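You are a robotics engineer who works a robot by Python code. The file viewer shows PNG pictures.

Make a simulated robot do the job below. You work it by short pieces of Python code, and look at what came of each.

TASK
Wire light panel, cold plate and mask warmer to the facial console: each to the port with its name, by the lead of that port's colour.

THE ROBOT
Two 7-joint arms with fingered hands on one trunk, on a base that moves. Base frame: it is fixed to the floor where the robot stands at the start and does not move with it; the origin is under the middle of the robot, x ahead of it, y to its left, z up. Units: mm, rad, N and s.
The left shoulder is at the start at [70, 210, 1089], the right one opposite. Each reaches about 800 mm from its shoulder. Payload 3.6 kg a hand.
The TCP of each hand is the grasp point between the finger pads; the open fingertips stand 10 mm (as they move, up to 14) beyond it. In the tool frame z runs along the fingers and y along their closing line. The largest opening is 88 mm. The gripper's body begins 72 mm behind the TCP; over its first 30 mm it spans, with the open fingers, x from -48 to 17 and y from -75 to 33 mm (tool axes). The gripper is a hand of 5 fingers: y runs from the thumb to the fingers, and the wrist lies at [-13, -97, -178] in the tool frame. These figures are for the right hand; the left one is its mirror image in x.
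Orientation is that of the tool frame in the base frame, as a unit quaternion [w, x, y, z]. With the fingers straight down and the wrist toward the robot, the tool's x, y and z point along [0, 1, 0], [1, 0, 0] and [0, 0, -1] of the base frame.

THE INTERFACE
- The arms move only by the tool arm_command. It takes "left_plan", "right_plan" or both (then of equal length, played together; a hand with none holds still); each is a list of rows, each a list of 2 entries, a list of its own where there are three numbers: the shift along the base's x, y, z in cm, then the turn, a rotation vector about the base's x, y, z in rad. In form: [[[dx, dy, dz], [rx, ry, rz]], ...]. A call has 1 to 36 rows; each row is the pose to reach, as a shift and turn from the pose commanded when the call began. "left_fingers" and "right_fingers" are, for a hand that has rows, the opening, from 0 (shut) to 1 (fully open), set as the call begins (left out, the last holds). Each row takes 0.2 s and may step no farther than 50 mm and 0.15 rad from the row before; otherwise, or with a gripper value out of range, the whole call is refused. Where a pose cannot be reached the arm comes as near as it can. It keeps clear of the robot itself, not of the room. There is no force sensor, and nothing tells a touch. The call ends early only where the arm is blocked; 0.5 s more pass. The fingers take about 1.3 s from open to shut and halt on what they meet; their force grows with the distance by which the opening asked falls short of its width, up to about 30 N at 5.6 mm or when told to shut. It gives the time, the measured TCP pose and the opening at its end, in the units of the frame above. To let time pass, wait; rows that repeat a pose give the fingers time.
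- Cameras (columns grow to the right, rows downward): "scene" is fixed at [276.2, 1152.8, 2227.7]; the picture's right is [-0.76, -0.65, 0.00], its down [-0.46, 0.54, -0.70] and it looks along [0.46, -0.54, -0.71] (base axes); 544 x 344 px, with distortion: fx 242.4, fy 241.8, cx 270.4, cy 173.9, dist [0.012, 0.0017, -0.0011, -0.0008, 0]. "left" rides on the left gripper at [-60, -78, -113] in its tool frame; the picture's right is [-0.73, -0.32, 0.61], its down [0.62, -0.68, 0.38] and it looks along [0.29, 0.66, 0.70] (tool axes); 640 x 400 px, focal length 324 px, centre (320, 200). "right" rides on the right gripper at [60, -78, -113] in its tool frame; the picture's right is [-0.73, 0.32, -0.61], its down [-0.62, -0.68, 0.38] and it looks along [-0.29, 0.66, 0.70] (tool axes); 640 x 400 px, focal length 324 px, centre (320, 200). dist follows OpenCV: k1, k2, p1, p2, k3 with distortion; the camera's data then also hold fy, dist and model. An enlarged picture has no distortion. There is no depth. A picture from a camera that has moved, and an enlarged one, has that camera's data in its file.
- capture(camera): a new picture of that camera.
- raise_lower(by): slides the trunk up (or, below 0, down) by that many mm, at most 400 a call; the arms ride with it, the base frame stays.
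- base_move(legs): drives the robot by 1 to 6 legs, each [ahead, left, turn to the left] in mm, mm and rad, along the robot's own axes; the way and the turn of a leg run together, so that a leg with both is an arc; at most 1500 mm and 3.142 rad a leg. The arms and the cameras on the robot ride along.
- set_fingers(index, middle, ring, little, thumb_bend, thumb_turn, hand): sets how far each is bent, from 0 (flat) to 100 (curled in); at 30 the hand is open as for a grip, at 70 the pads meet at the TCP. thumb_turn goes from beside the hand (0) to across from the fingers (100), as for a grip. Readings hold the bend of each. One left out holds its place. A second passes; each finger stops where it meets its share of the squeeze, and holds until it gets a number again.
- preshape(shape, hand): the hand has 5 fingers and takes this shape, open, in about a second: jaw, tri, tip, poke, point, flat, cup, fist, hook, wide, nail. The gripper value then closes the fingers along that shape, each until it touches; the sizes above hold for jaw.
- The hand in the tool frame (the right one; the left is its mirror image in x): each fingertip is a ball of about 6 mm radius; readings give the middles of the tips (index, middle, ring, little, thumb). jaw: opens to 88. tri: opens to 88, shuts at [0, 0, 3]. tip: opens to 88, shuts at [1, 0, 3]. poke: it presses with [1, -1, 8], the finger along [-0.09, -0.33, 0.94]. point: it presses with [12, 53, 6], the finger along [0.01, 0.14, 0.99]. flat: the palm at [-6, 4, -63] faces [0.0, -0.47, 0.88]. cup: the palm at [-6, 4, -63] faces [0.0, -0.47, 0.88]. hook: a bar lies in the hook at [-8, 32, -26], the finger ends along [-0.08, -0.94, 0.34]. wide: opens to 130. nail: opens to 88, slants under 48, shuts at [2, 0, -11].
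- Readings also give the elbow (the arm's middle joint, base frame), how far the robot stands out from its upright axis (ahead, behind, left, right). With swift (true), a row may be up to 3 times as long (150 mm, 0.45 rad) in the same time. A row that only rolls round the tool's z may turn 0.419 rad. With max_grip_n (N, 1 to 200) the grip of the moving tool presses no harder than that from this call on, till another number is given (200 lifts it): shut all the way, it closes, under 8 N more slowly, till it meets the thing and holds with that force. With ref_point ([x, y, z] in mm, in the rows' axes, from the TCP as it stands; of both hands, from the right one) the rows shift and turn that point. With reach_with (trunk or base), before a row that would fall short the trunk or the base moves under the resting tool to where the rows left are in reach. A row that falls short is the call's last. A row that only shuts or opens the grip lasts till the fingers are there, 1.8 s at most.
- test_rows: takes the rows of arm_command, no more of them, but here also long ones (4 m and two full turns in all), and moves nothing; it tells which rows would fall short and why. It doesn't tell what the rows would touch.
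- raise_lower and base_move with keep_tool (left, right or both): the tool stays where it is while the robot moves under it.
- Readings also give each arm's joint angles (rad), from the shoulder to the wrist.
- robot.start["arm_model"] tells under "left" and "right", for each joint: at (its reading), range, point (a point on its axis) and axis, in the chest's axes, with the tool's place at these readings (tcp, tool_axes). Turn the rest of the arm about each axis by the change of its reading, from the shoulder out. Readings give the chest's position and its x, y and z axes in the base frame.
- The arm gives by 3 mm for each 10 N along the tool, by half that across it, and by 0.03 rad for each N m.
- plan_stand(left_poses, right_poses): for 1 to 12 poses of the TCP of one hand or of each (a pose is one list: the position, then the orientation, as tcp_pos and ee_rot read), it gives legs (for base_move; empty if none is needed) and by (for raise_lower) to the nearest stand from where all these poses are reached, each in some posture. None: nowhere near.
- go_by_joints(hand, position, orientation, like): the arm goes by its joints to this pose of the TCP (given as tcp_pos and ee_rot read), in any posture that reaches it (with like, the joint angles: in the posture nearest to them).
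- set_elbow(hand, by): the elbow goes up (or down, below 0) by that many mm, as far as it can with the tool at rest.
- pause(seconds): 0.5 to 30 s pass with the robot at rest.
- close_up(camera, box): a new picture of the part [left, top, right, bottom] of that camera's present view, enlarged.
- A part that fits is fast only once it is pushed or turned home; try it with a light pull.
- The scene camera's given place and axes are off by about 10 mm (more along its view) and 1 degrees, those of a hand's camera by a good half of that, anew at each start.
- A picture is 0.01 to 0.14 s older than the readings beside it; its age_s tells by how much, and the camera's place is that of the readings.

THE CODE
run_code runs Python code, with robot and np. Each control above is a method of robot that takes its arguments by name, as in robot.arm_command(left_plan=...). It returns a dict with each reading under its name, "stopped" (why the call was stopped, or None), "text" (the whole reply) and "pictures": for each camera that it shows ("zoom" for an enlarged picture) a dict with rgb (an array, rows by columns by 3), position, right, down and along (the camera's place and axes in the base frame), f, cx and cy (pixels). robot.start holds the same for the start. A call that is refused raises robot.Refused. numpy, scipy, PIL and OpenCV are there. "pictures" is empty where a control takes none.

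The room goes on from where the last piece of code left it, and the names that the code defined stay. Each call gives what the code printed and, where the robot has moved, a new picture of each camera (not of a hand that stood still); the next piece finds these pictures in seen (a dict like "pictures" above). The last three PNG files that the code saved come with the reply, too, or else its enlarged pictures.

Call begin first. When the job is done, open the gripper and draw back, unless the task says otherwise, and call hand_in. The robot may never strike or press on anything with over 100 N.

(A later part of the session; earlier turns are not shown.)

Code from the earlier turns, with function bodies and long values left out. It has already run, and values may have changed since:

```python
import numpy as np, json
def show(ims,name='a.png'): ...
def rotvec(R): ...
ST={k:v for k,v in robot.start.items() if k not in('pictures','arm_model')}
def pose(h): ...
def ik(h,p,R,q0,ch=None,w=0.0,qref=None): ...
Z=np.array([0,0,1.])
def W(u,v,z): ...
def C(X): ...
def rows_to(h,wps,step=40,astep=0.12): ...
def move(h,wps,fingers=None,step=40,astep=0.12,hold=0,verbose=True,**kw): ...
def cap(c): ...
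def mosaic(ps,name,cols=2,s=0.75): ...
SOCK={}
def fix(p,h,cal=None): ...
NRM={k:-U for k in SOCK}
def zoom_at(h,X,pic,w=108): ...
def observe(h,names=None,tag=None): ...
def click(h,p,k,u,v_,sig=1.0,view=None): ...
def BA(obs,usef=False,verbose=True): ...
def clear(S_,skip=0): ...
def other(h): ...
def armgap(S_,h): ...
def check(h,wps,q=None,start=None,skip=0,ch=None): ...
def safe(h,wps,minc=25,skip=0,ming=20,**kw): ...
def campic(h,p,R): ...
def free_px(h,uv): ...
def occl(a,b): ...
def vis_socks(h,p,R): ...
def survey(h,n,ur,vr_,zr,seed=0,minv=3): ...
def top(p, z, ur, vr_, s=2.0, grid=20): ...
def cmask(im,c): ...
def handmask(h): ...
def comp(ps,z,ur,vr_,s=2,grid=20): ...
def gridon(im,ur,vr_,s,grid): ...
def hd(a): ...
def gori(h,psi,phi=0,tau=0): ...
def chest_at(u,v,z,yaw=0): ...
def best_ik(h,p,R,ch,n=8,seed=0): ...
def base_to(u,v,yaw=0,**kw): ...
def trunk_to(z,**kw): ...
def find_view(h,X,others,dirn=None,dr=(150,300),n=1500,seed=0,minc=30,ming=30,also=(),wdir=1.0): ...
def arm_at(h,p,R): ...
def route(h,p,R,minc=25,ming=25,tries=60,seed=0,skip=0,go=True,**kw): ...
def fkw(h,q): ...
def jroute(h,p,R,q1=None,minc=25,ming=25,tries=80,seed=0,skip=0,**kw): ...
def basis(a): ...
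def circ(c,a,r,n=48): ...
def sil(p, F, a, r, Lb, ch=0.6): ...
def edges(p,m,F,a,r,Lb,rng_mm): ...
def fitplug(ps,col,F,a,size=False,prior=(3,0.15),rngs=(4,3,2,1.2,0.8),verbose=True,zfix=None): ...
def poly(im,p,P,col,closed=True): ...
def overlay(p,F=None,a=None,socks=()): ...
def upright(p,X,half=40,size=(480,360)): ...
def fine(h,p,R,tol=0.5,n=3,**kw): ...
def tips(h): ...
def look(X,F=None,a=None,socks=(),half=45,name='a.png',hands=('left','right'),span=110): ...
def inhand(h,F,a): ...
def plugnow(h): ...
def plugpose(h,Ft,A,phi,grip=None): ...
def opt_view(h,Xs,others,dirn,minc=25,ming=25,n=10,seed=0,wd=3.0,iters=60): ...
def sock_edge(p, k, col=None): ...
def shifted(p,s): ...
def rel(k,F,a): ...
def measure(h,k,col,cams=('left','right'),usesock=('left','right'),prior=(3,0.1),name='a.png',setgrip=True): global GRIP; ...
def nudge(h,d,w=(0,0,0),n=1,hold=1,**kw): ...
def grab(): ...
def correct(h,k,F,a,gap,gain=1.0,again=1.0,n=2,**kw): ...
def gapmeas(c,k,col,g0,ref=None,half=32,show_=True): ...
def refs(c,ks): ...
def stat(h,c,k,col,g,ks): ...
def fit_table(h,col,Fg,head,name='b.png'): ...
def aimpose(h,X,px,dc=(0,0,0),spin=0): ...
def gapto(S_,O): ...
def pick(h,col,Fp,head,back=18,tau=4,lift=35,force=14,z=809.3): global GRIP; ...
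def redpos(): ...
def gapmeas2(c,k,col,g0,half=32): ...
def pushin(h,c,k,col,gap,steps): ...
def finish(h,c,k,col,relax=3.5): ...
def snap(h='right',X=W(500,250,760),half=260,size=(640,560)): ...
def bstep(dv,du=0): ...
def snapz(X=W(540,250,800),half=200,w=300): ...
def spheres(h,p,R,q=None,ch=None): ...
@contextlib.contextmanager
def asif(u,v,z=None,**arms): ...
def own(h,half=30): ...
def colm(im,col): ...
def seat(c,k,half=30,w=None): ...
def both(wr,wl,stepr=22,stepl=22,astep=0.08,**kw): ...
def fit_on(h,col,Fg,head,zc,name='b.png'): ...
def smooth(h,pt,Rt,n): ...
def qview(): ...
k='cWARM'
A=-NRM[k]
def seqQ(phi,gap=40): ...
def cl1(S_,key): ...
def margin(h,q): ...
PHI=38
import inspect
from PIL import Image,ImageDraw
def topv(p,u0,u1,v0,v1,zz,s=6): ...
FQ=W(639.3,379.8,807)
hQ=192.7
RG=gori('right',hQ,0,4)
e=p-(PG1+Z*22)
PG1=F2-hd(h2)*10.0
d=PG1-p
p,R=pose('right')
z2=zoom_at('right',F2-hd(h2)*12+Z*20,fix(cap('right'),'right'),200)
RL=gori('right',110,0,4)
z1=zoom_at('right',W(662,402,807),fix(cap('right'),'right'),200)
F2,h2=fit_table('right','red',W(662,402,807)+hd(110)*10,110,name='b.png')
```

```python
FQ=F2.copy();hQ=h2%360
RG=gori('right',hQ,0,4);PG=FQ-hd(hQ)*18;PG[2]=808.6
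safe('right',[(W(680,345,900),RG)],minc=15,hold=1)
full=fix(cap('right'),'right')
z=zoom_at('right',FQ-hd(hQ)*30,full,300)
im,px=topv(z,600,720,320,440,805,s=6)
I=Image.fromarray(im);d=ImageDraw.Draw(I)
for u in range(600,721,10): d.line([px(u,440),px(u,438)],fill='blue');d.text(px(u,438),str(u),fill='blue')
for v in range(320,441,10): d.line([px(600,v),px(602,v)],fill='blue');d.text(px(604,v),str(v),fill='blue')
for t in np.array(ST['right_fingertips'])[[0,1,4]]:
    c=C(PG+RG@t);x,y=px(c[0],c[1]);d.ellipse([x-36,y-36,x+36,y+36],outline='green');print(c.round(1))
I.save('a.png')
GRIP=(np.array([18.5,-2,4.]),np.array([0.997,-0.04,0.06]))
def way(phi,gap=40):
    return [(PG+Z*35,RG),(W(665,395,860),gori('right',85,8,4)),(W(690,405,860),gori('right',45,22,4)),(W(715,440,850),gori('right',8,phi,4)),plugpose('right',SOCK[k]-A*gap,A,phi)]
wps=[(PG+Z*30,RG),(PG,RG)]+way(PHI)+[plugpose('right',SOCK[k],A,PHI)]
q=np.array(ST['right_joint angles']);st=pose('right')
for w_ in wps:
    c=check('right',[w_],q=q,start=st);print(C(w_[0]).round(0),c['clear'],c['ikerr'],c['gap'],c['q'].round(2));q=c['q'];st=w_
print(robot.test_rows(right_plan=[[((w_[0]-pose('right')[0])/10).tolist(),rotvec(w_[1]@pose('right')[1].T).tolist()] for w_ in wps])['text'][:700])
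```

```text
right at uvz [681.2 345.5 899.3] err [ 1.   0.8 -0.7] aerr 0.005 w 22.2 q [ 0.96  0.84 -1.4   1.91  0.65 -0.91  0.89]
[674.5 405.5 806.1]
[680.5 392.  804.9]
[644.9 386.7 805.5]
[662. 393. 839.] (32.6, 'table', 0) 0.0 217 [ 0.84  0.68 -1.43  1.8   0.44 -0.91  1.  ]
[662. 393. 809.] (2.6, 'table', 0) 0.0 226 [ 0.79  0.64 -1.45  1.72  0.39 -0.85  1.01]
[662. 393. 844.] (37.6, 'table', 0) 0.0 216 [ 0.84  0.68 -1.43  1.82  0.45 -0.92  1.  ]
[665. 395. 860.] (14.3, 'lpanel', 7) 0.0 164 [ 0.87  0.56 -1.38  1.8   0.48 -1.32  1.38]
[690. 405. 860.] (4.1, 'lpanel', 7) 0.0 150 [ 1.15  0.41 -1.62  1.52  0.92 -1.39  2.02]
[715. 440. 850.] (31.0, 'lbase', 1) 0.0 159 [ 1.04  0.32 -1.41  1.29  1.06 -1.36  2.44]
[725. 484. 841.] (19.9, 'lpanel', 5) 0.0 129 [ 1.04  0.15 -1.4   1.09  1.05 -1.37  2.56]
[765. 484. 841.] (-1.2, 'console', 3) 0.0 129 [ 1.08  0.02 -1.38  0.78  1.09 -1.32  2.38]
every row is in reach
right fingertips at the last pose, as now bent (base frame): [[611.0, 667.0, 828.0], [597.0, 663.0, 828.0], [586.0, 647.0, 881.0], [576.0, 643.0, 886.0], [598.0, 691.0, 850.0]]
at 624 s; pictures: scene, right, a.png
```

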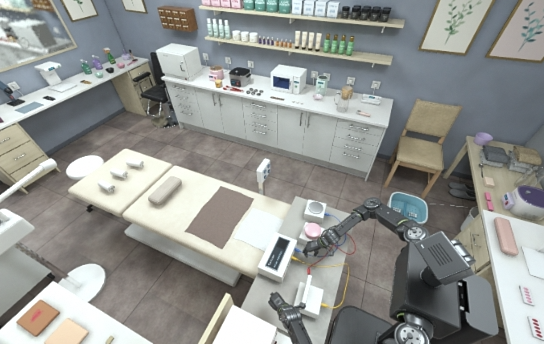

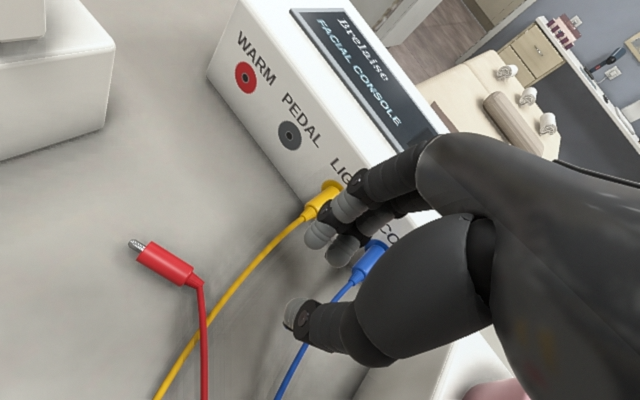

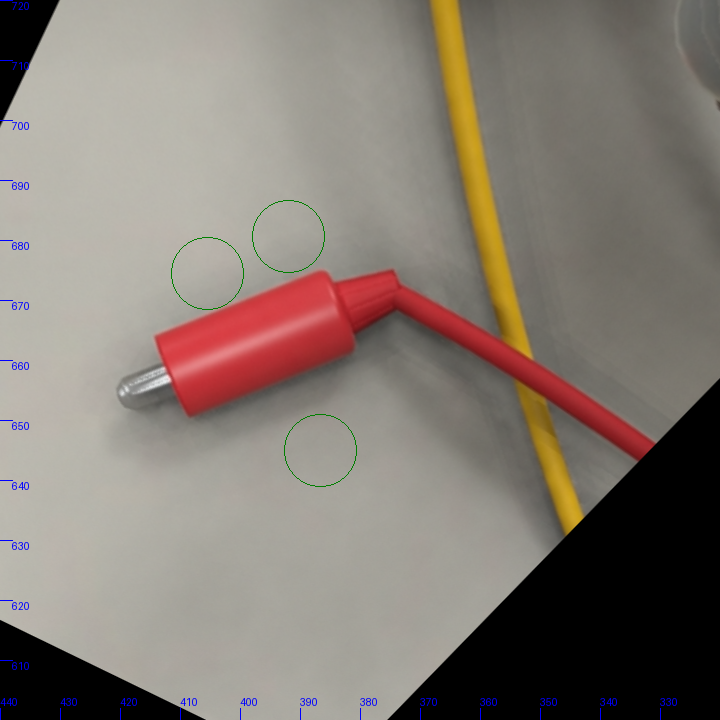

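```python
def way2(a1,a2,a3,phi=PHI,gap=35):
    return [(PG+Z*35,RG),(W(*a1[:3]),gori('right',a1[3],a1[4],4)),(W(*a2[:3]),gori('right',a2[3],a2[4],4)),(W(*a3[:3]),gori('right',a3[3],a3[4],4)),plugpose('right',SOCK[k]-A*gap,A,phi)]
qg=np.array([0.79,0.64,-1.45,1.72,0.39,-0.85,1.01])
for a1,a2,a3 in [((675,365,865,90,8),(690,370,860,45,25),(715,415,850,8,38)),((680,360,865,85,12),(690,365,860,40,30),(712,420,850,6,38)),((690,370,860,85,15),(700,375,858,40,30),(718,430,848,5,38))]:
    wps=way2(a1,a2,a3);q=qg.copy();st=(PG,RG)
    for w_ in wps:
        c=check('right',[w_],q=q,start=st);print(C(w_[0]).round(0),c['clear'],c['ikerr'],c['gap'],c['q'].round(2));q=c['q'];st=w_
    print(len(rows_to('right',wps,40,0.12)))
S_=spheres('right',*plugpose('right',SOCK[k]-A*35,A,PHI),q)
print(S_ if len(S_)<3 else [(C(np.array(s[0])).round(0).tolist(),s[1]) for s in S_])
```

```text
[662. 393. 844.] (37.6, 'table', 0) 0.0 216 [ 0.84  0.68 -1.43  1.82  0.45 -0.92  1.  ]
[675. 365. 865.] (43.9, 'table', 0) 0.0 197 [ 0.92  0.66 -1.4   1.81  0.56 -1.21  1.26]
[690. 370. 860.] (39.0, 'lpanel', 7) 0.0 185 [ 1.08  0.52 -1.5   1.55  0.92 -1.39  1.91]
[715. 415. 850.] (31.2, 'table', 0) 0.0 195 [ 1.01  0.38 -1.36  1.33  1.04 -1.38  2.4 ]
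[730. 484. 841.] (22.1, 'table', 0) 0.0 131 [ 1.07  0.14 -1.46  1.06  1.11 -1.34  2.56]
21
[662. 393. 844.] (37.6, 'table', 0) 0.0 216 [ 0.84  0.68 -1.43  1.82  0.45 -0.92  1.  ]
[680. 360. 865.] (43.4, 'table', 0) 0.0 196 [ 0.97  0.64 -1.42  1.75  0.65 -1.24  1.31]
[690. 365. 860.] (43.9, 'table', 0) 0.0 192 [ 1.05  0.53 -1.43  1.51  0.99 -1.39  1.91]
[712. 420. 850.] (31.2, 'table', 0) 0.0 190 [ 1.    0.38 -1.36  1.35  1.03 -1.39  2.45]
[730. 484. 841.] (22.1, 'table', 0) 0.0 131 [ 1.07  0.14 -1.45  1.06  1.1  -1.34  2.55]
23
[662. 393. 844.] (37.6, 'table', 0) 0.0 216 [ 0.84  0.68 -1.43  1.82  0.45 -0.92  1.  ]
[690. 370. 860.] (39.3, 'lpanel', 7) 0.0 187 [ 0.97  0.58 -1.4   1.65  0.72 -1.24  1.25]
[700. 375. 858.] (37.7, 'console', 10) 0.0 185 [ 1.05  0.49 -1.42  1.45  0.99 -1.39  1.89]
[718. 430. 848.] (29.2, 'table', 0) 0.0 181 [ 1.    0.34 -1.35  1.3   1.02 -1.39  2.46]
[730. 484. 841.] (22.1, 'table', 0) 0.0 131 [ 1.06  0.14 -1.43  1.06  1.09 -1.35  2.55]
22
Traceback (most recent call last):
  File "code147", line 10, in <module>
    print(S_ if len(S_)<3 else [(C(np.array(s[0])).round(0).tolist(),s[1]) for s in S_])
                                 ~^^^^^^^^^^^^^^^^
  File "code5", line 43, in C
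    def C(X): return np.array(X)@RC
                     ~~~~~~~~~~~^~~
ValueError: matmul: Input operand 0 does not have enough dimensions (has 0, gufunc core with signature (n?,k),(k,m?)->(n?,m?) requires 1)
at 624 s; pictures: none, as the robot has not moved
```

```python
safe('right',[(PG+Z*40,RG),(PG+Z*22,RG)],minc=15,step=25,hold=2,fingers=0.24)
F2,h2=fit_table('right','red',FQ,hQ,name='b.png');print(C(F2).round(1),h2%360)
PG=F2-hd(h2)*18;PG[2]=808.6
p,R=pose('right');d=PG-p
nudge('right',[d[0],d[1],d[2]+9],n=2,hold=1)
p,R=pose('right');print(C(p).round(1),C(PG).round(1))
d=PG-p;nudge('right',[d[0]*0.6,d[1]*0.6,d[2]-0.3],n=3,hold=1)
p,R=pose('right');print(C(p).round(1),np.array(tips('right')).round(1)[[0,1,4]])
z1=zoom_at('right',F2-hd(h2)*12,fix(cap('right'),'right'),200)
nudge('right',[0,0,0],hold=7,right_fingers=0.0,max_grip_n=14);print(ST['right_width'])
nudge('right',[0,0,30],n=3,hold=1,max_grip_n=8);print(ST['right_width'])
z2=zoom_at('right',F2-hd(h2)*12+Z*30,fix(cap('right'),'right'),200)
Fp,ap=plugnow('right')
mosaic([z1['rgb'],overlay(z2,Fp,ap)],'a.png',s=1)
```

```text
right at uvz [661.1 394.3 830.3] err [-1.2  0.9 -0.3] aerr 0.005 w 20.8 q [ 0.83  0.68 -1.45  1.79  0.43 -0.89  1.02]
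plug F [655.1 410.9 807. ] head 111.0 elev 0.1 r,L 7.0 30.0 n [52] med 0.1 inl 0.9
[655.1 410.9 807. ] 111.04851787688884
[663.2 393.3 817.9] [661.5 394.1 808.6]
[661.6 392.9 809.7] [[674.  405.6 806.4]
 [679.6 392.3 805.7]
 [644.6 386.5 806.6]]
8.4
8.3
at 630 s; pictures: scene, right, b.png, a.png
```

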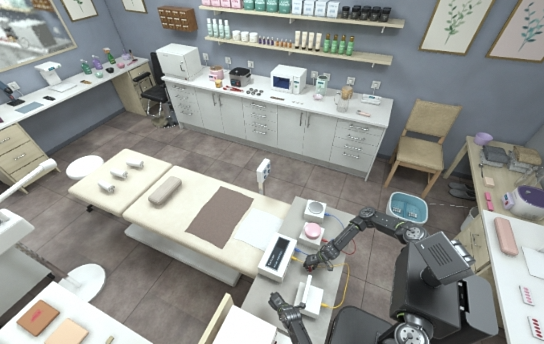

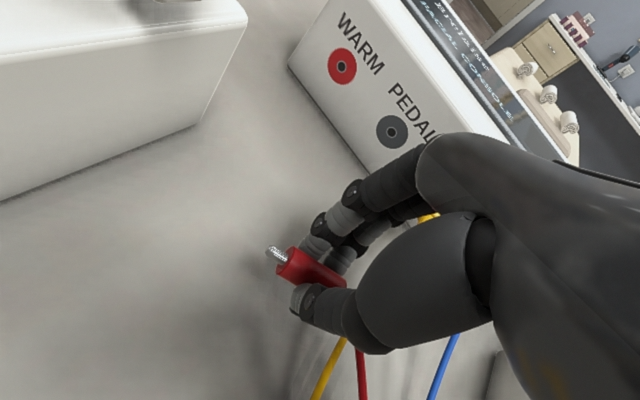

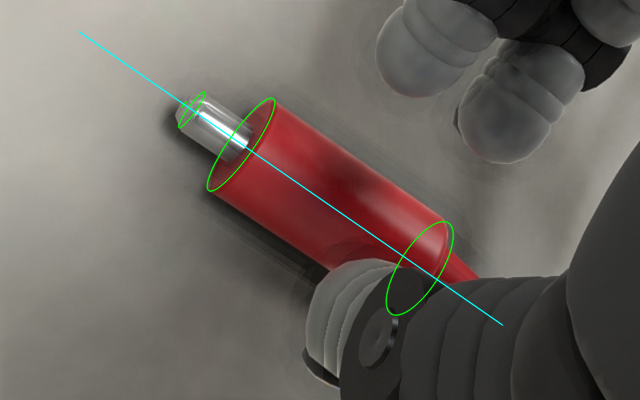

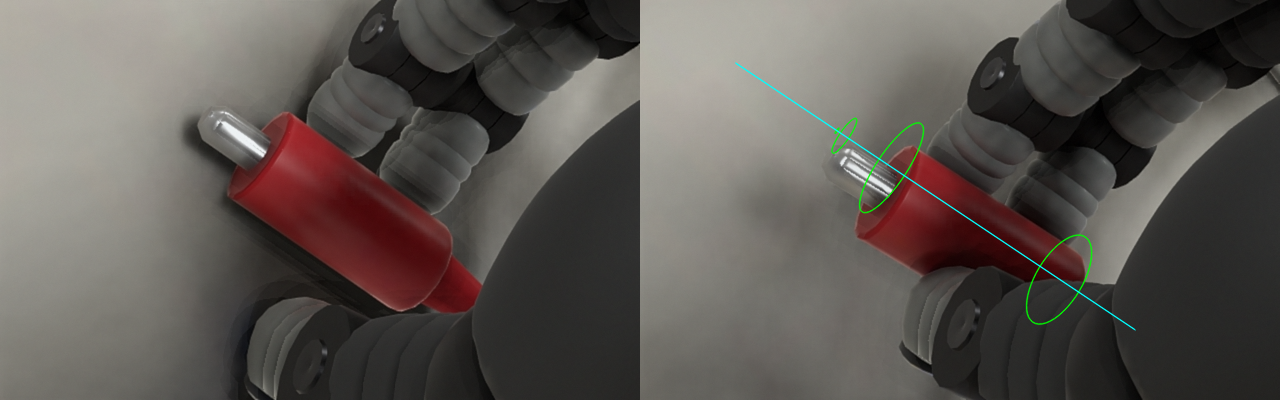

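```python
GRIP=(np.array([18.5,-3.5,5.5]),np.array([0.995,-0.08,0.06]))
wps=way2((675,365,865,90,8),(690,370,860,45,25),(715,415,850,8,38))[1:]
r=safe('right',wps,minc=15,hold=1)
print(ST['right_width'])
SHIFT={'left':np.zeros(3),'right':np.zeros(3)}
F,a,ps=measure('right',k,'red',prior=(4,0.1))
print(GRIP)
```

```text
right at uvz [729.1 483.1 839.4] err [-0.9  0.8 -2.2] aerr 0.005 w 7.6 q [ 1.18  0.15 -1.65  1.06  1.3  -1.25  2.61]
7.6
left socket shift [-0.21 -0.21  0.04] q 0.99
right socket shift [2.77 3.66 0.34] q 0.35
plug F [745.7 487.9 837.6] head 0.8 elev -1.2 r,L 7.0 30.0 n [46, 32] med 0.12 inl 0.82
gap 37.9 face lat 1.23 up -1.80 | tip lat 1.20 up -2.00 | yaw -0.2 elev -1.2
in hand F [16.1 -3.7  5.2] a [ 0.995 -0.064  0.077]
(array([16.126, -3.699,  5.172]), array([ 0.995, -0.064,  0.077]))
at 634 s; pictures: scene, right, a.png
```

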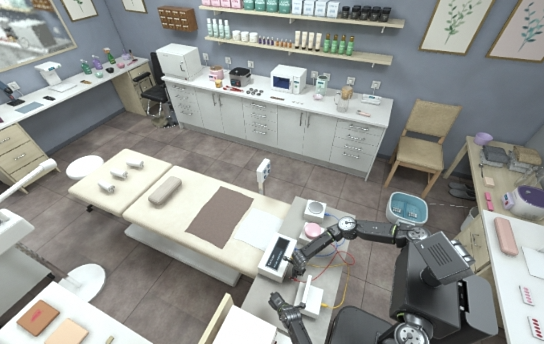

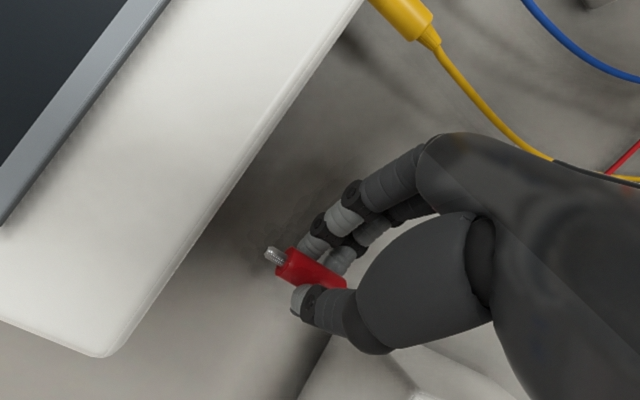

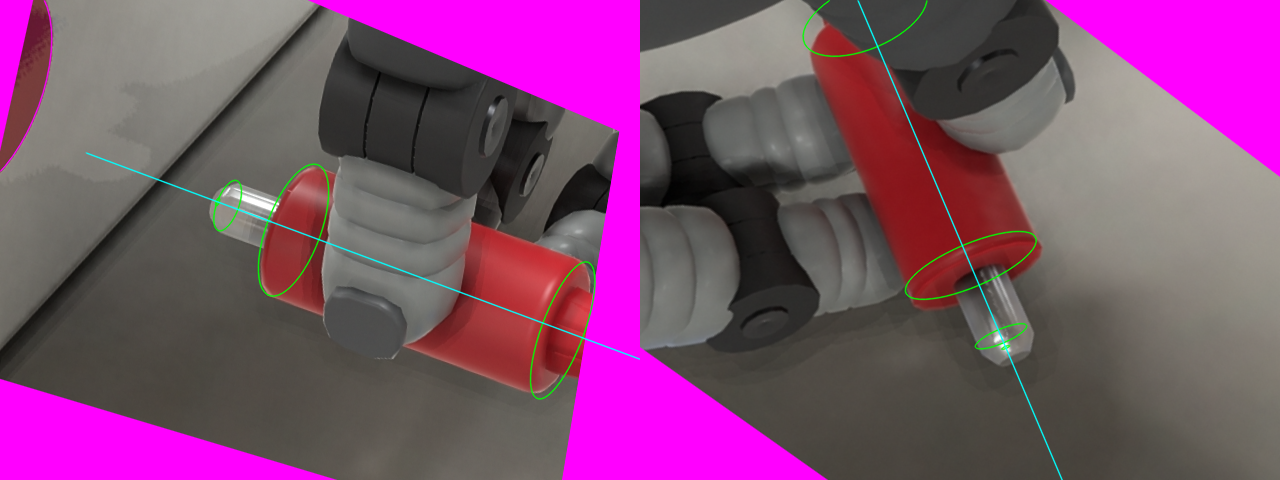

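```python
SHIFT['right']=np.zeros(3)
correct('right',k,F,a+Z*(-0.012),17,again=0.9,max_grip_n=17,hold=2)
print(ST['right_width'])
F,a,ps=measure('right',k,'red',prior=(3,0.06),usesock=('left',))
```

```text
6.3
left socket shift [ 0.54 -0.54  0.93] q 0.96
plug F [768.1 486.1 839.4] head 3.3 elev 4.2 r,L 7.0 30.0 n [47, 45] med 0.06 inl 0.9
gap 15.6 face lat -0.94 up -0.01 | tip lat -0.57 up 0.64 | yaw 2.3 elev 4.2
in hand F [17.1 -3.6  5.3] a [ 0.99  -0.136  0.047]
at 636 s; pictures: scene, right, a.png
```

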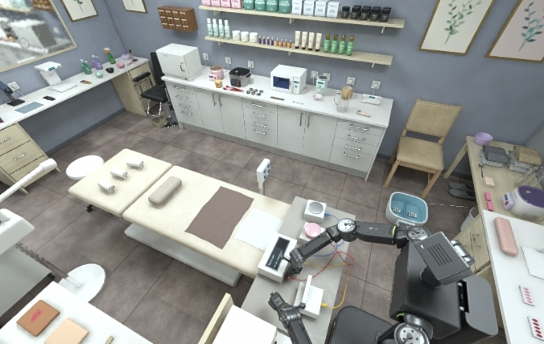

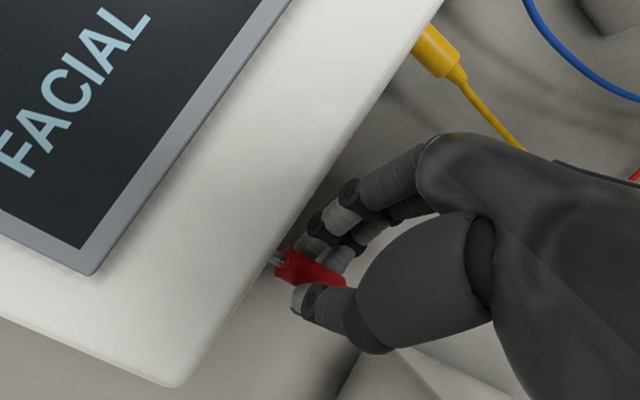

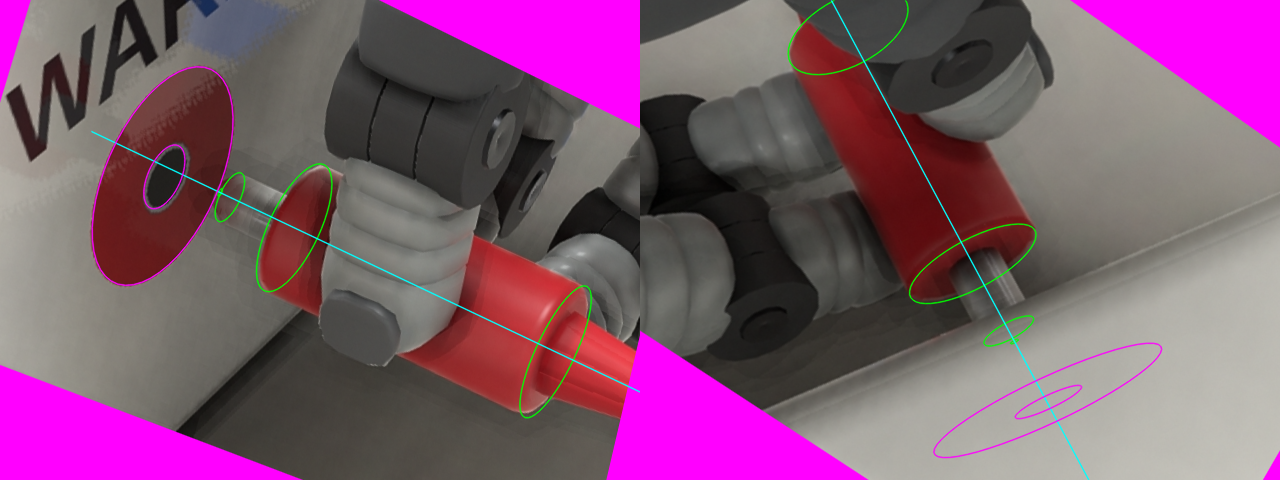

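```python
correct('right',k,F,a,15,again=0.85,gain=0.8)
print(ST['right_width'])
F,a,ps=measure('right',k,'red',prior=(3,0.06),usesock=('left',))
```

```text
5.5
left socket shift [ 0.52 -0.58  0.95] q 0.92
plug F [769.6 485.8 839.7] head -0.1 elev -0.8 r,L 7.0 30.0 n [49, 41] med 0.07 inl 0.89
gap 14.1 face lat -1.22 up 0.28 | tip lat -1.39 up 0.15 | yaw -1.1 elev -0.8
in hand F [18.3 -2.1  4.9] a [ 0.994 -0.101  0.049]
at 637 s; pictures: scene, right, a.png
```

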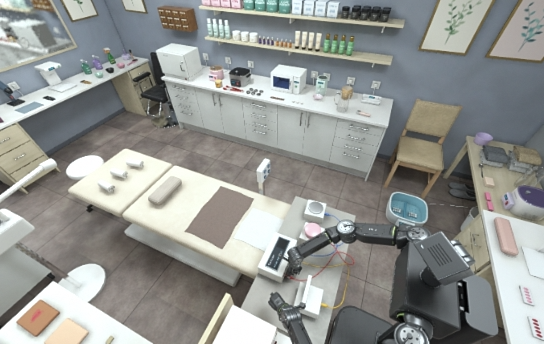

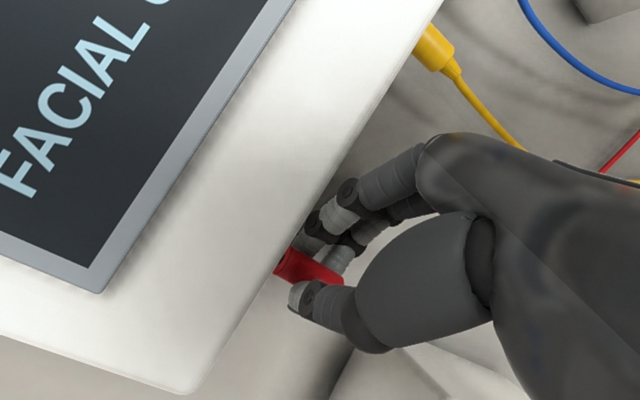

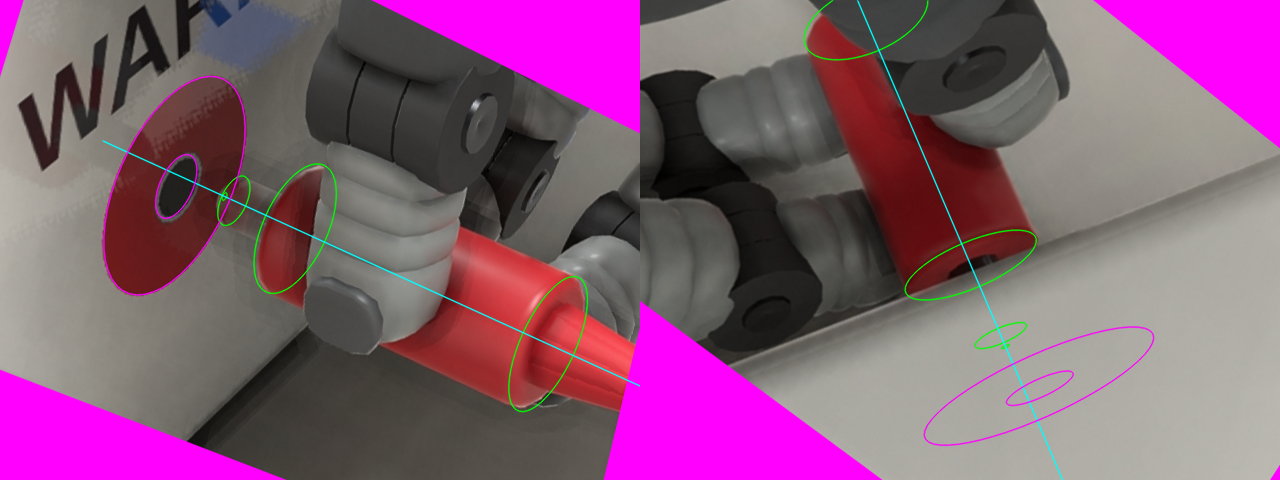

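```python
correct('right',k,F,a+Z*(-0.008),13,again=0.7,gain=0.9,hold=0)
p0,R0=pose('right');print(ST['right_width'])
g,sm=pushin('right','left',k,'red',13,[8,4,3,2,2]);print(g,sm,ST['right_width'])
```

```text
5.6
step 8 tcp 6.2 gap 7.4 (raw 5.5) off -0.10 tilt -0.1 | socket moved along 1.9 across 0.2 q 0.72
step 4 tcp 9.7 gap 4.9 (raw 3.0) off -0.17 tilt -0.3 | socket moved along 1.9 across 0.2 q 0.64
step 3 tcp 12.1 gap 4.1 (raw 2.3) off 0.30 tilt -1.7 | socket moved along 1.9 across 0.2 q 0.57
step 2 tcp 12.7 gap 3.7 (raw 1.8) off 0.43 tilt -0.8 | socket moved along 1.9 across 0.2 q 0.56
step 2 tcp 16.4 gap 0.5 (raw -1.4) off 0.23 tilt -1.1 | socket moved along 1.9 across 0.2 q 0.47
-1.3958137185732817 1.9144936768190108 6.8
at 643 s; pictures: scene, right, a.png
```

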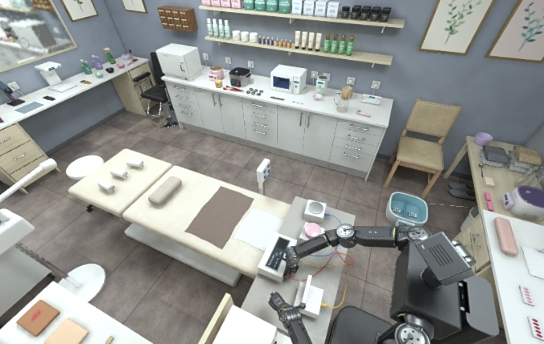

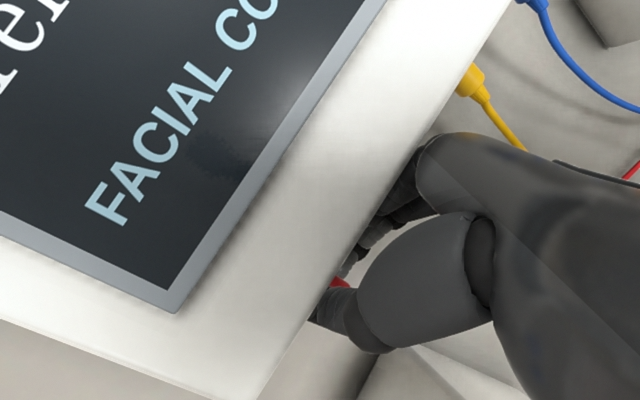

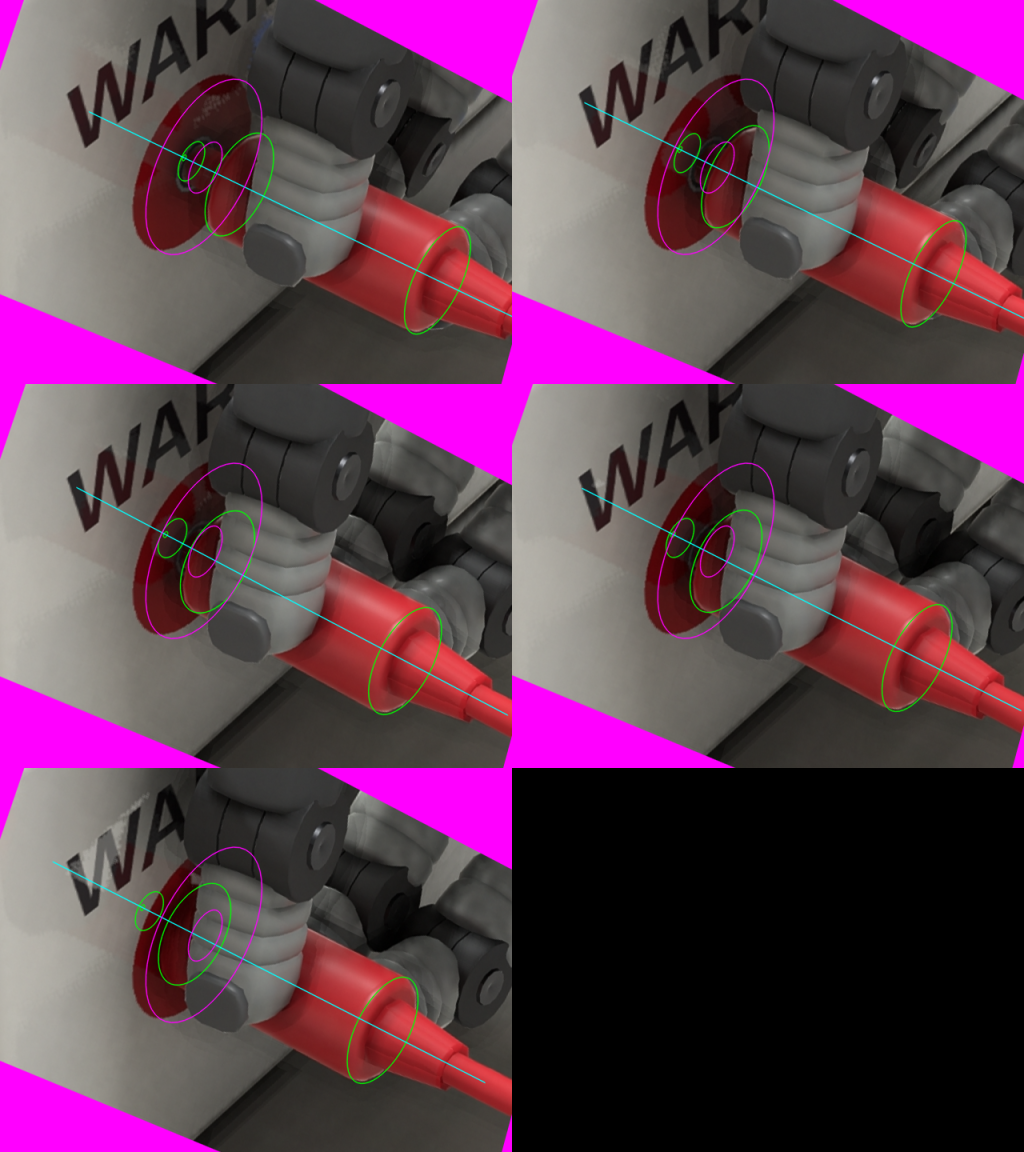

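```python
g,sm=pushin('right','left',k,'red',0,[1.5])
ok=finish('right','left',k,'red',relax=4.5);print(ok)
```

```text
step 1.5 tcp 17.8 gap -0.1 (raw -2.0) off 0.22 tilt -1.0 | socket moved along 1.9 across 0.2 q 0.49
pulled; tcp 11.9 gap -0.1 (raw -1.8) off 0.40 tilt -0.6 | socket moved along 1.7 across -0.4 q 0.49
right at uvz [741.5 461.8 903.2] err [-0.8 -0.1 -2.1] aerr 0.005 w 22.4 q [ 1.4   0.22 -1.8   1.18  1.54 -1.25  2.64]
gap 0.8 (raw -0.8) off 0.23 tilt -1.5 | socket moved along 1.6 across -0.5 q 0.79
True
at 651 s; pictures: scene, right, a.png
```

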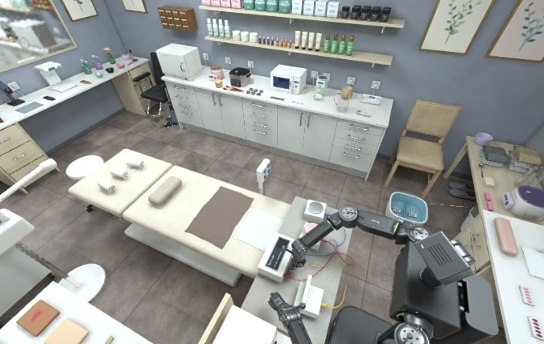

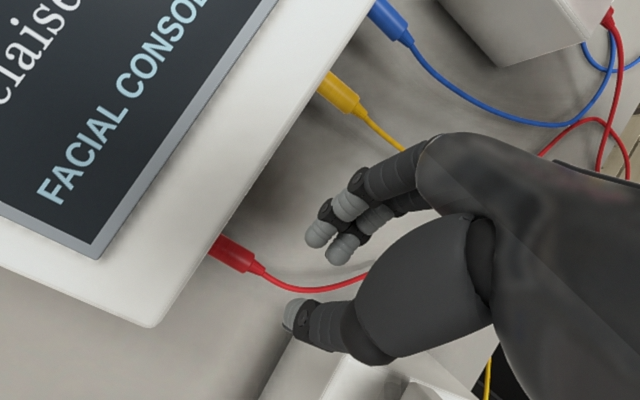

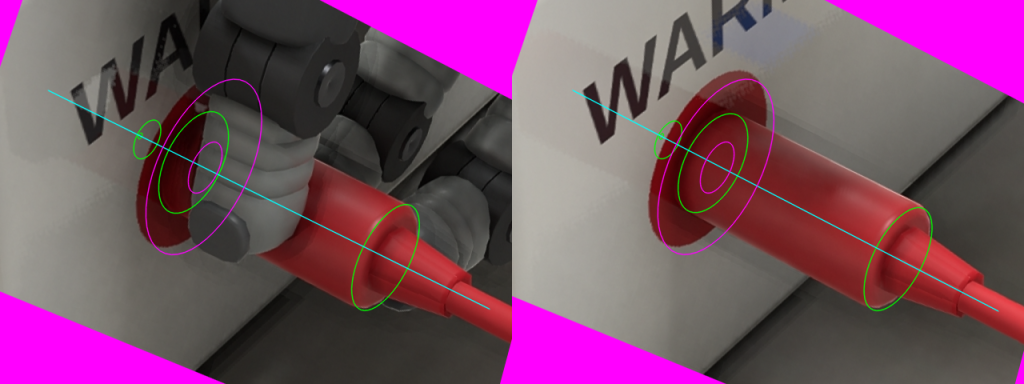

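```python
p,R=pose('right')
r=safe('right',[(W(725,400,950),R),(W(690,350,990),gori('right',40,25,4))],minc=15,hold=1)
ims=[seat('left',kk) for kk in ('cWARM','cLIGHT','cCOLD')]
mosaic(ims,'a.png',s=1)
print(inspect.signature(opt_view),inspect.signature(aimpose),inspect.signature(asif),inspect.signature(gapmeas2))
```

```text
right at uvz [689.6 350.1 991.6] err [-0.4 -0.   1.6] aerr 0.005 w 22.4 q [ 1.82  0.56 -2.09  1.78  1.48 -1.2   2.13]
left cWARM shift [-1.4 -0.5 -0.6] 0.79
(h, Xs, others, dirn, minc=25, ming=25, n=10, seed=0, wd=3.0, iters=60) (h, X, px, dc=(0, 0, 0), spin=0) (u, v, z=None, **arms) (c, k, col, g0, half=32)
at 654 s; pictures: scene, right, a.png
```

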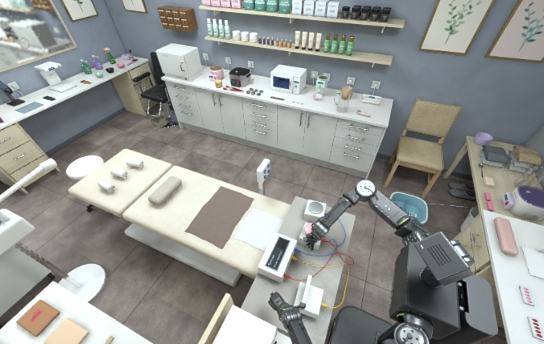

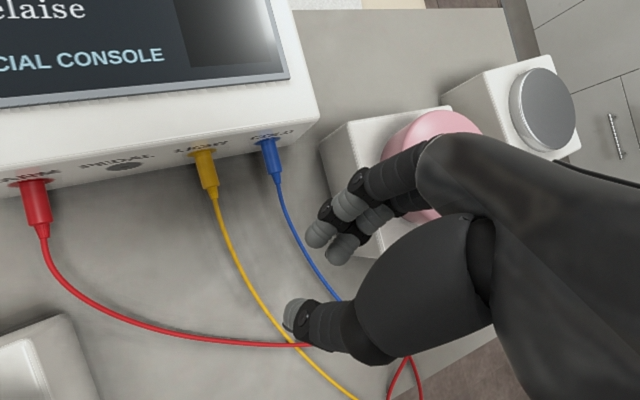

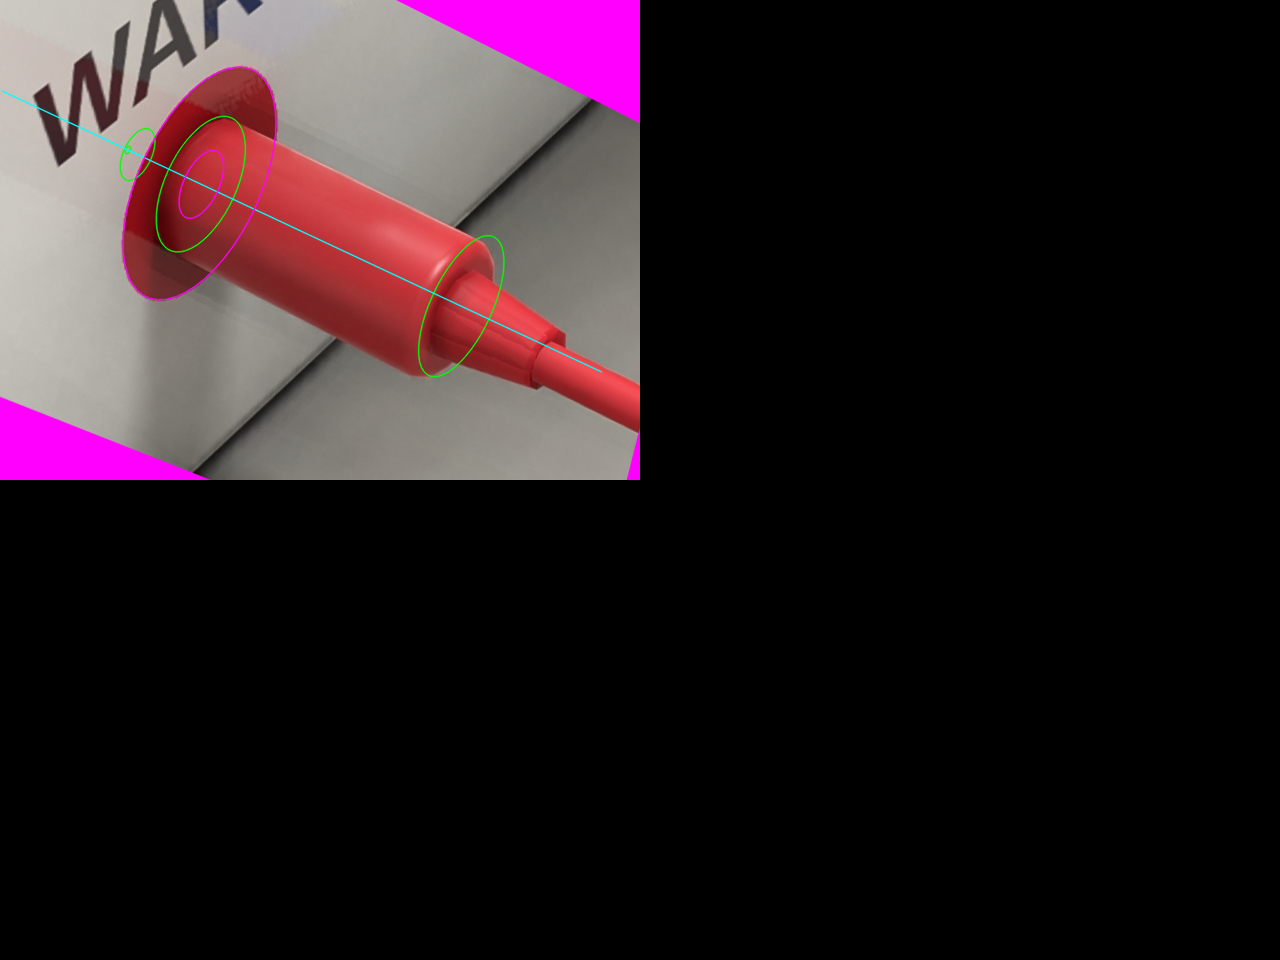

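```python
ims=[]
full=fix(cap('right'),'right')
for kk in ('cWARM','cLIGHT','cCOLD'):
    z=zoom_at('right',SOCK[kk]+NRM[kk]*12,full,110)
    if z is None:
        z=robot.close_up(camera='right',box=[0,160,120,235])['pictures']['zoom']
    ims.append(z['rgb'])
z=robot.close_up(camera='scene',box=[245,190,375,330])['pictures']['zoom'];show(z['rgb'],'b.png')
mosaic(ims,'a.png',s=1)
```

```text
at 654 s; pictures: b.png, a.png
```

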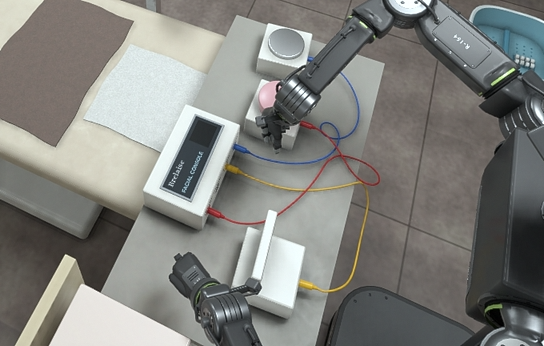

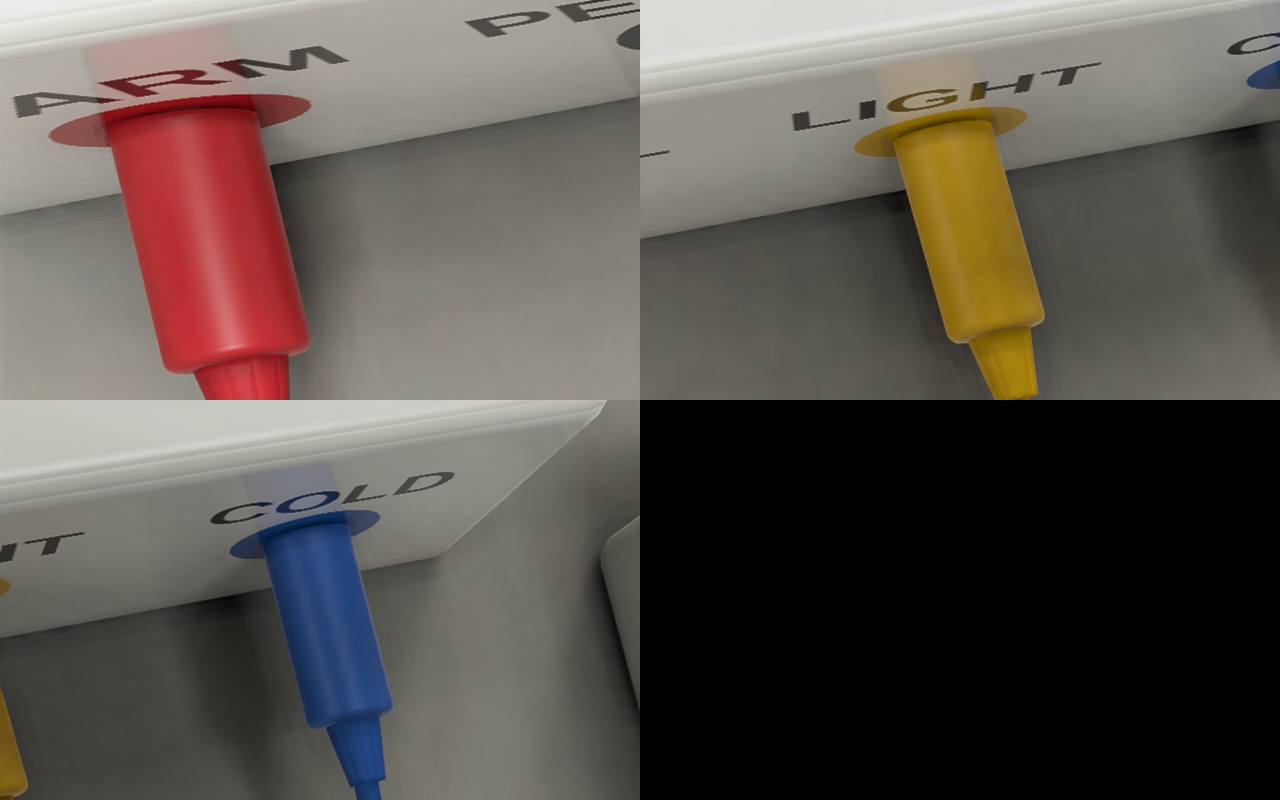

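```python
def campose(h,p,R):
    s=1 if h=='right' else -1
    c=p+R@np.array([60*s,-78,-113.]);r=R@np.array([-0.73,0.32*s,-0.61*s]);d=R@np.array([-0.62*s,-0.68,0.38]);al=R@np.array([-0.29*s,0.66,0.70])
    return c,r,d,al
def pix(h,p,R,X):
    c,r,d,al=campose(h,p,R);x=X-c;return np.array([320+324*(x@r)/(x@al),200+324*(x@d)/(x@al)]),np.linalg.norm(x),C(c)
for (u,v,z,psi,phi) in [(620,170,1010,40,20),(630,150,1020,60,10),(620,100,1020,40,15),(620,20,1020,40,15),(640,-40,1010,40,15),(640,-40,1010,60,15)]:
    p=W(u,v,z);R=gori('right',psi,phi,4)
    c=check('right',[(p,R)])
    print((u,v,z,psi,phi),c['clear'],c['ikerr'],[ (pix('right',p,R,SOCK[kk])[0].round(0).tolist(),round(pix('right',p,R,SOCK[kk])[1])) for kk in ('dWARM','dCOLD')],pix('right',p,R,SOCK['dWARM'])[2].round(0))
```

```text
(620, 170, 1010, 40, 20) (67.9, 'pot', 0) 0.0 [([222.0, 227.0], 311), ([382.0, 151.0], 399)] [ 638.  229. 1147.]
(630, 150, 1020, 60, 10) (72.2, 'pot', 0) 0.0 [([188.0, 260.0], 315), ([367.0, 236.0], 403)] [ 607.  223. 1149.]
(620, 100, 1020, 40, 15) (68.9, 'pot', 0) 0.0 [([124.0, 265.0], 315), ([317.0, 177.0], 371)] [ 631.  168. 1153.]
(620, 20, 1020, 40, 15) (65.9, 'pot', 0) 0.0 [([-7.0, 300.0], 328), ([251.0, 190.0], 338)] [ 631.   88. 1153.]
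(640, -40, 1010, 40, 15) (61.8, 'pot', 0) 0.0 [([-148.0, 373.0], 340), ([196.0, 221.0], 310)] [ 651.   28. 1143.]
(640, -40, 1010, 60, 15) (61.8, 'pot', 0) 0.0 [([-120.0, 239.0], 341), ([218.0, 212.0], 314)] [ 627.   28. 1143.]
at 654 s; pictures: none, as the robot has not moved
```

```python
ims=[]
for (u,v,z,psi,phi),kk in [((600,150,1025,55,12),'dWARM'),((625,-40,1025,50,15),'dCOLD')]:
    r=safe('right',[(W(u,v,z),gori('right',psi,phi,4))],minc=30,hold=1)
    full=fix(cap('right'),'right');z_=zoom_at('right',SOCK[kk]+NRM[kk]*12,full,110);ims.append(full['rgb']);ims.append(z_['rgb'])
mosaic(ims,'a.png',s=1)
```

```text
right at uvz [ 599.9  148.9 1024. ] err [ 0.2 -1.1 -1. ] aerr 0.004 w 22.4 q [ 2.11  1.36 -2.3   2.27  1.08 -1.28  1.63]
right at uvz [ 623.9  -38.7 1027.3] err [-1.4  1.   2.3] aerr 0.003 w 22.4 q [ 2.07  1.55 -2.18  1.73  1.29 -1.18  0.97]
at 658 s; pictures: scene, right, a.png
```

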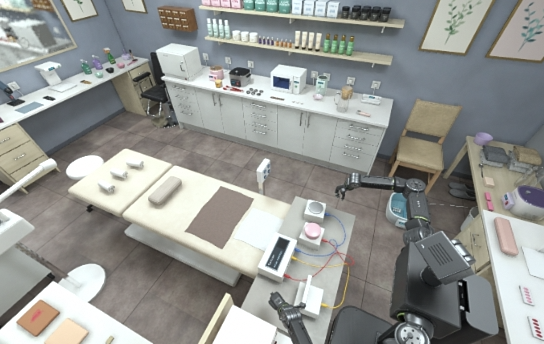

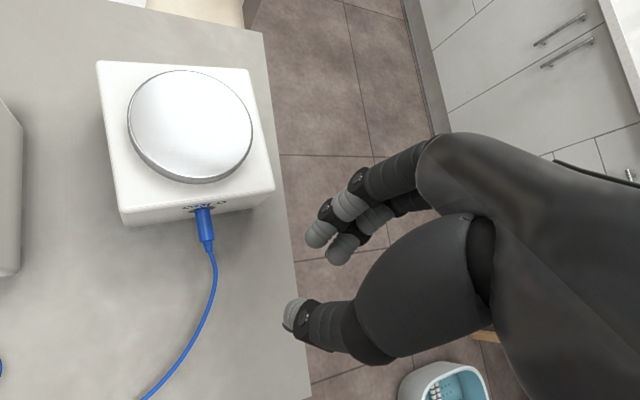

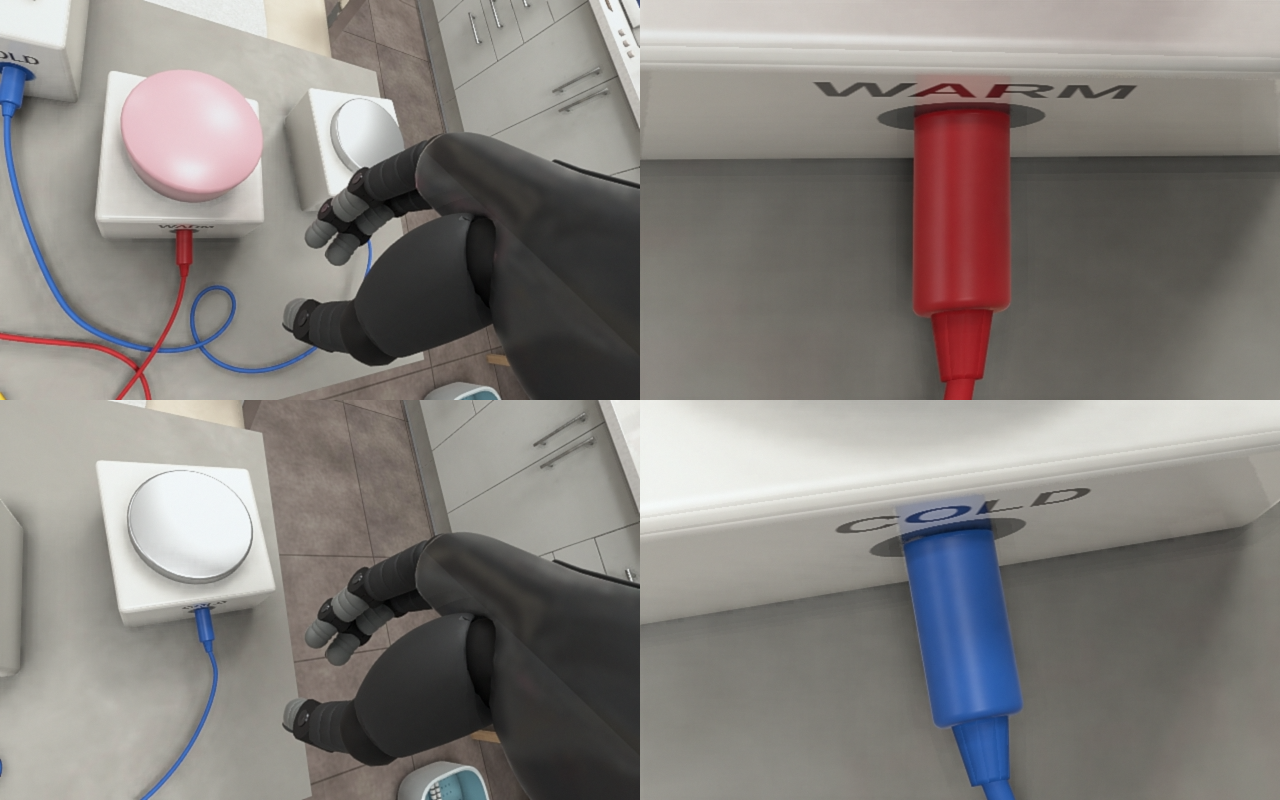

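```python
p,R=pose('left')
r=safe('left',[(W(735,660,1000),R),(W(690,690,1090),R)],minc=22,hold=1)
res=[]
for u in (520,560,600):
  for v in (640,700,760):
    for z in (1050,1100):
      for psi in (-90,-60,-30,0,30):
        for phi in (0,20,40):
            p=W(u,v,z);R=gori('left',psi,phi,4)
            px_,D,c=pix('left',p,R,SOCK['dLIGHT'])
            if not(350<px_[0]<590 and 50<px_[1]<350) or c[0]>530: continue
            q,e=ik('left',p,R,np.array(ST['left_joint angles']))
            if e>0.5: continue
            S_=spheres('left',p,R,q);cl=clear(S_,0)[0]
            if cl>40: res.append((round(D),u,v,z,psi,phi,px_.round(0).tolist(),c.round(0).tolist(),round(cl),q.round(2).tolist()))
res.sort();[print(x) for x in res[:10]]
```

```text
left at uvz [ 691.   691.4 1089.2] err [ 0.6  1.6 -0.8] aerr 0.0 w 20.9 q [ 1.3   1.27 -1.29  2.08  1.29 -0.83  0.42]
(350, 560, 640, 1050, -90, 20, [489.0, 217.0], [527.0, 588.0, 1187.0], 68, [1.62, 1.1, -1.65, 2.38, 1.29, -1.39, 1.35])
(361, 560, 700, 1050, -90, 20, [547.0, 179.0], [527.0, 648.0, 1187.0], 95, [1.48, 1.31, -1.49, 2.36, 1.31, -1.38, 1.11])
(380, 600, 640, 1100, -90, 0, [588.0, 336.0], [522.0, 588.0, 1217.0], 113, [1.65, 1.14, -1.57, 2.47, 1.03, -1.39, 1.42])
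(387, 520, 760, 1050, -90, 20, [576.0, 106.0], [487.0, 708.0, 1187.0], 106, [0.57, 1.62, -0.61, 2.44, 1.37, -1.28, 0.92])
(399, 560, 640, 1100, -90, 20, [486.0, 222.0], [527.0, 588.0, 1237.0], 113, [1.9, 1.09, -1.76, 2.36, 1.48, -1.39, 1.33])
(410, 560, 700, 1100, -90, 20, [537.0, 190.0], [527.0, 648.0, 1237.0], 132, [1.94, 1.29, -1.8, 2.35, 1.5, -1.39, 1.1])
(414, 520, 700, 1100, -90, 20, [510.0, 162.0], [487.0, 648.0, 1237.0], 148, [2.14, 1.38, -1.98, 2.49, 1.51, -1.39, 1.16])
(432, 520, 760, 1100, -90, 20, [562.0, 126.0], [487.0, 708.0, 1237.0], 138, [0.26, 1.7, -0.14, 2.42, 1.56, -1.31, 0.89])
at 661 s; pictures: scene, left
```

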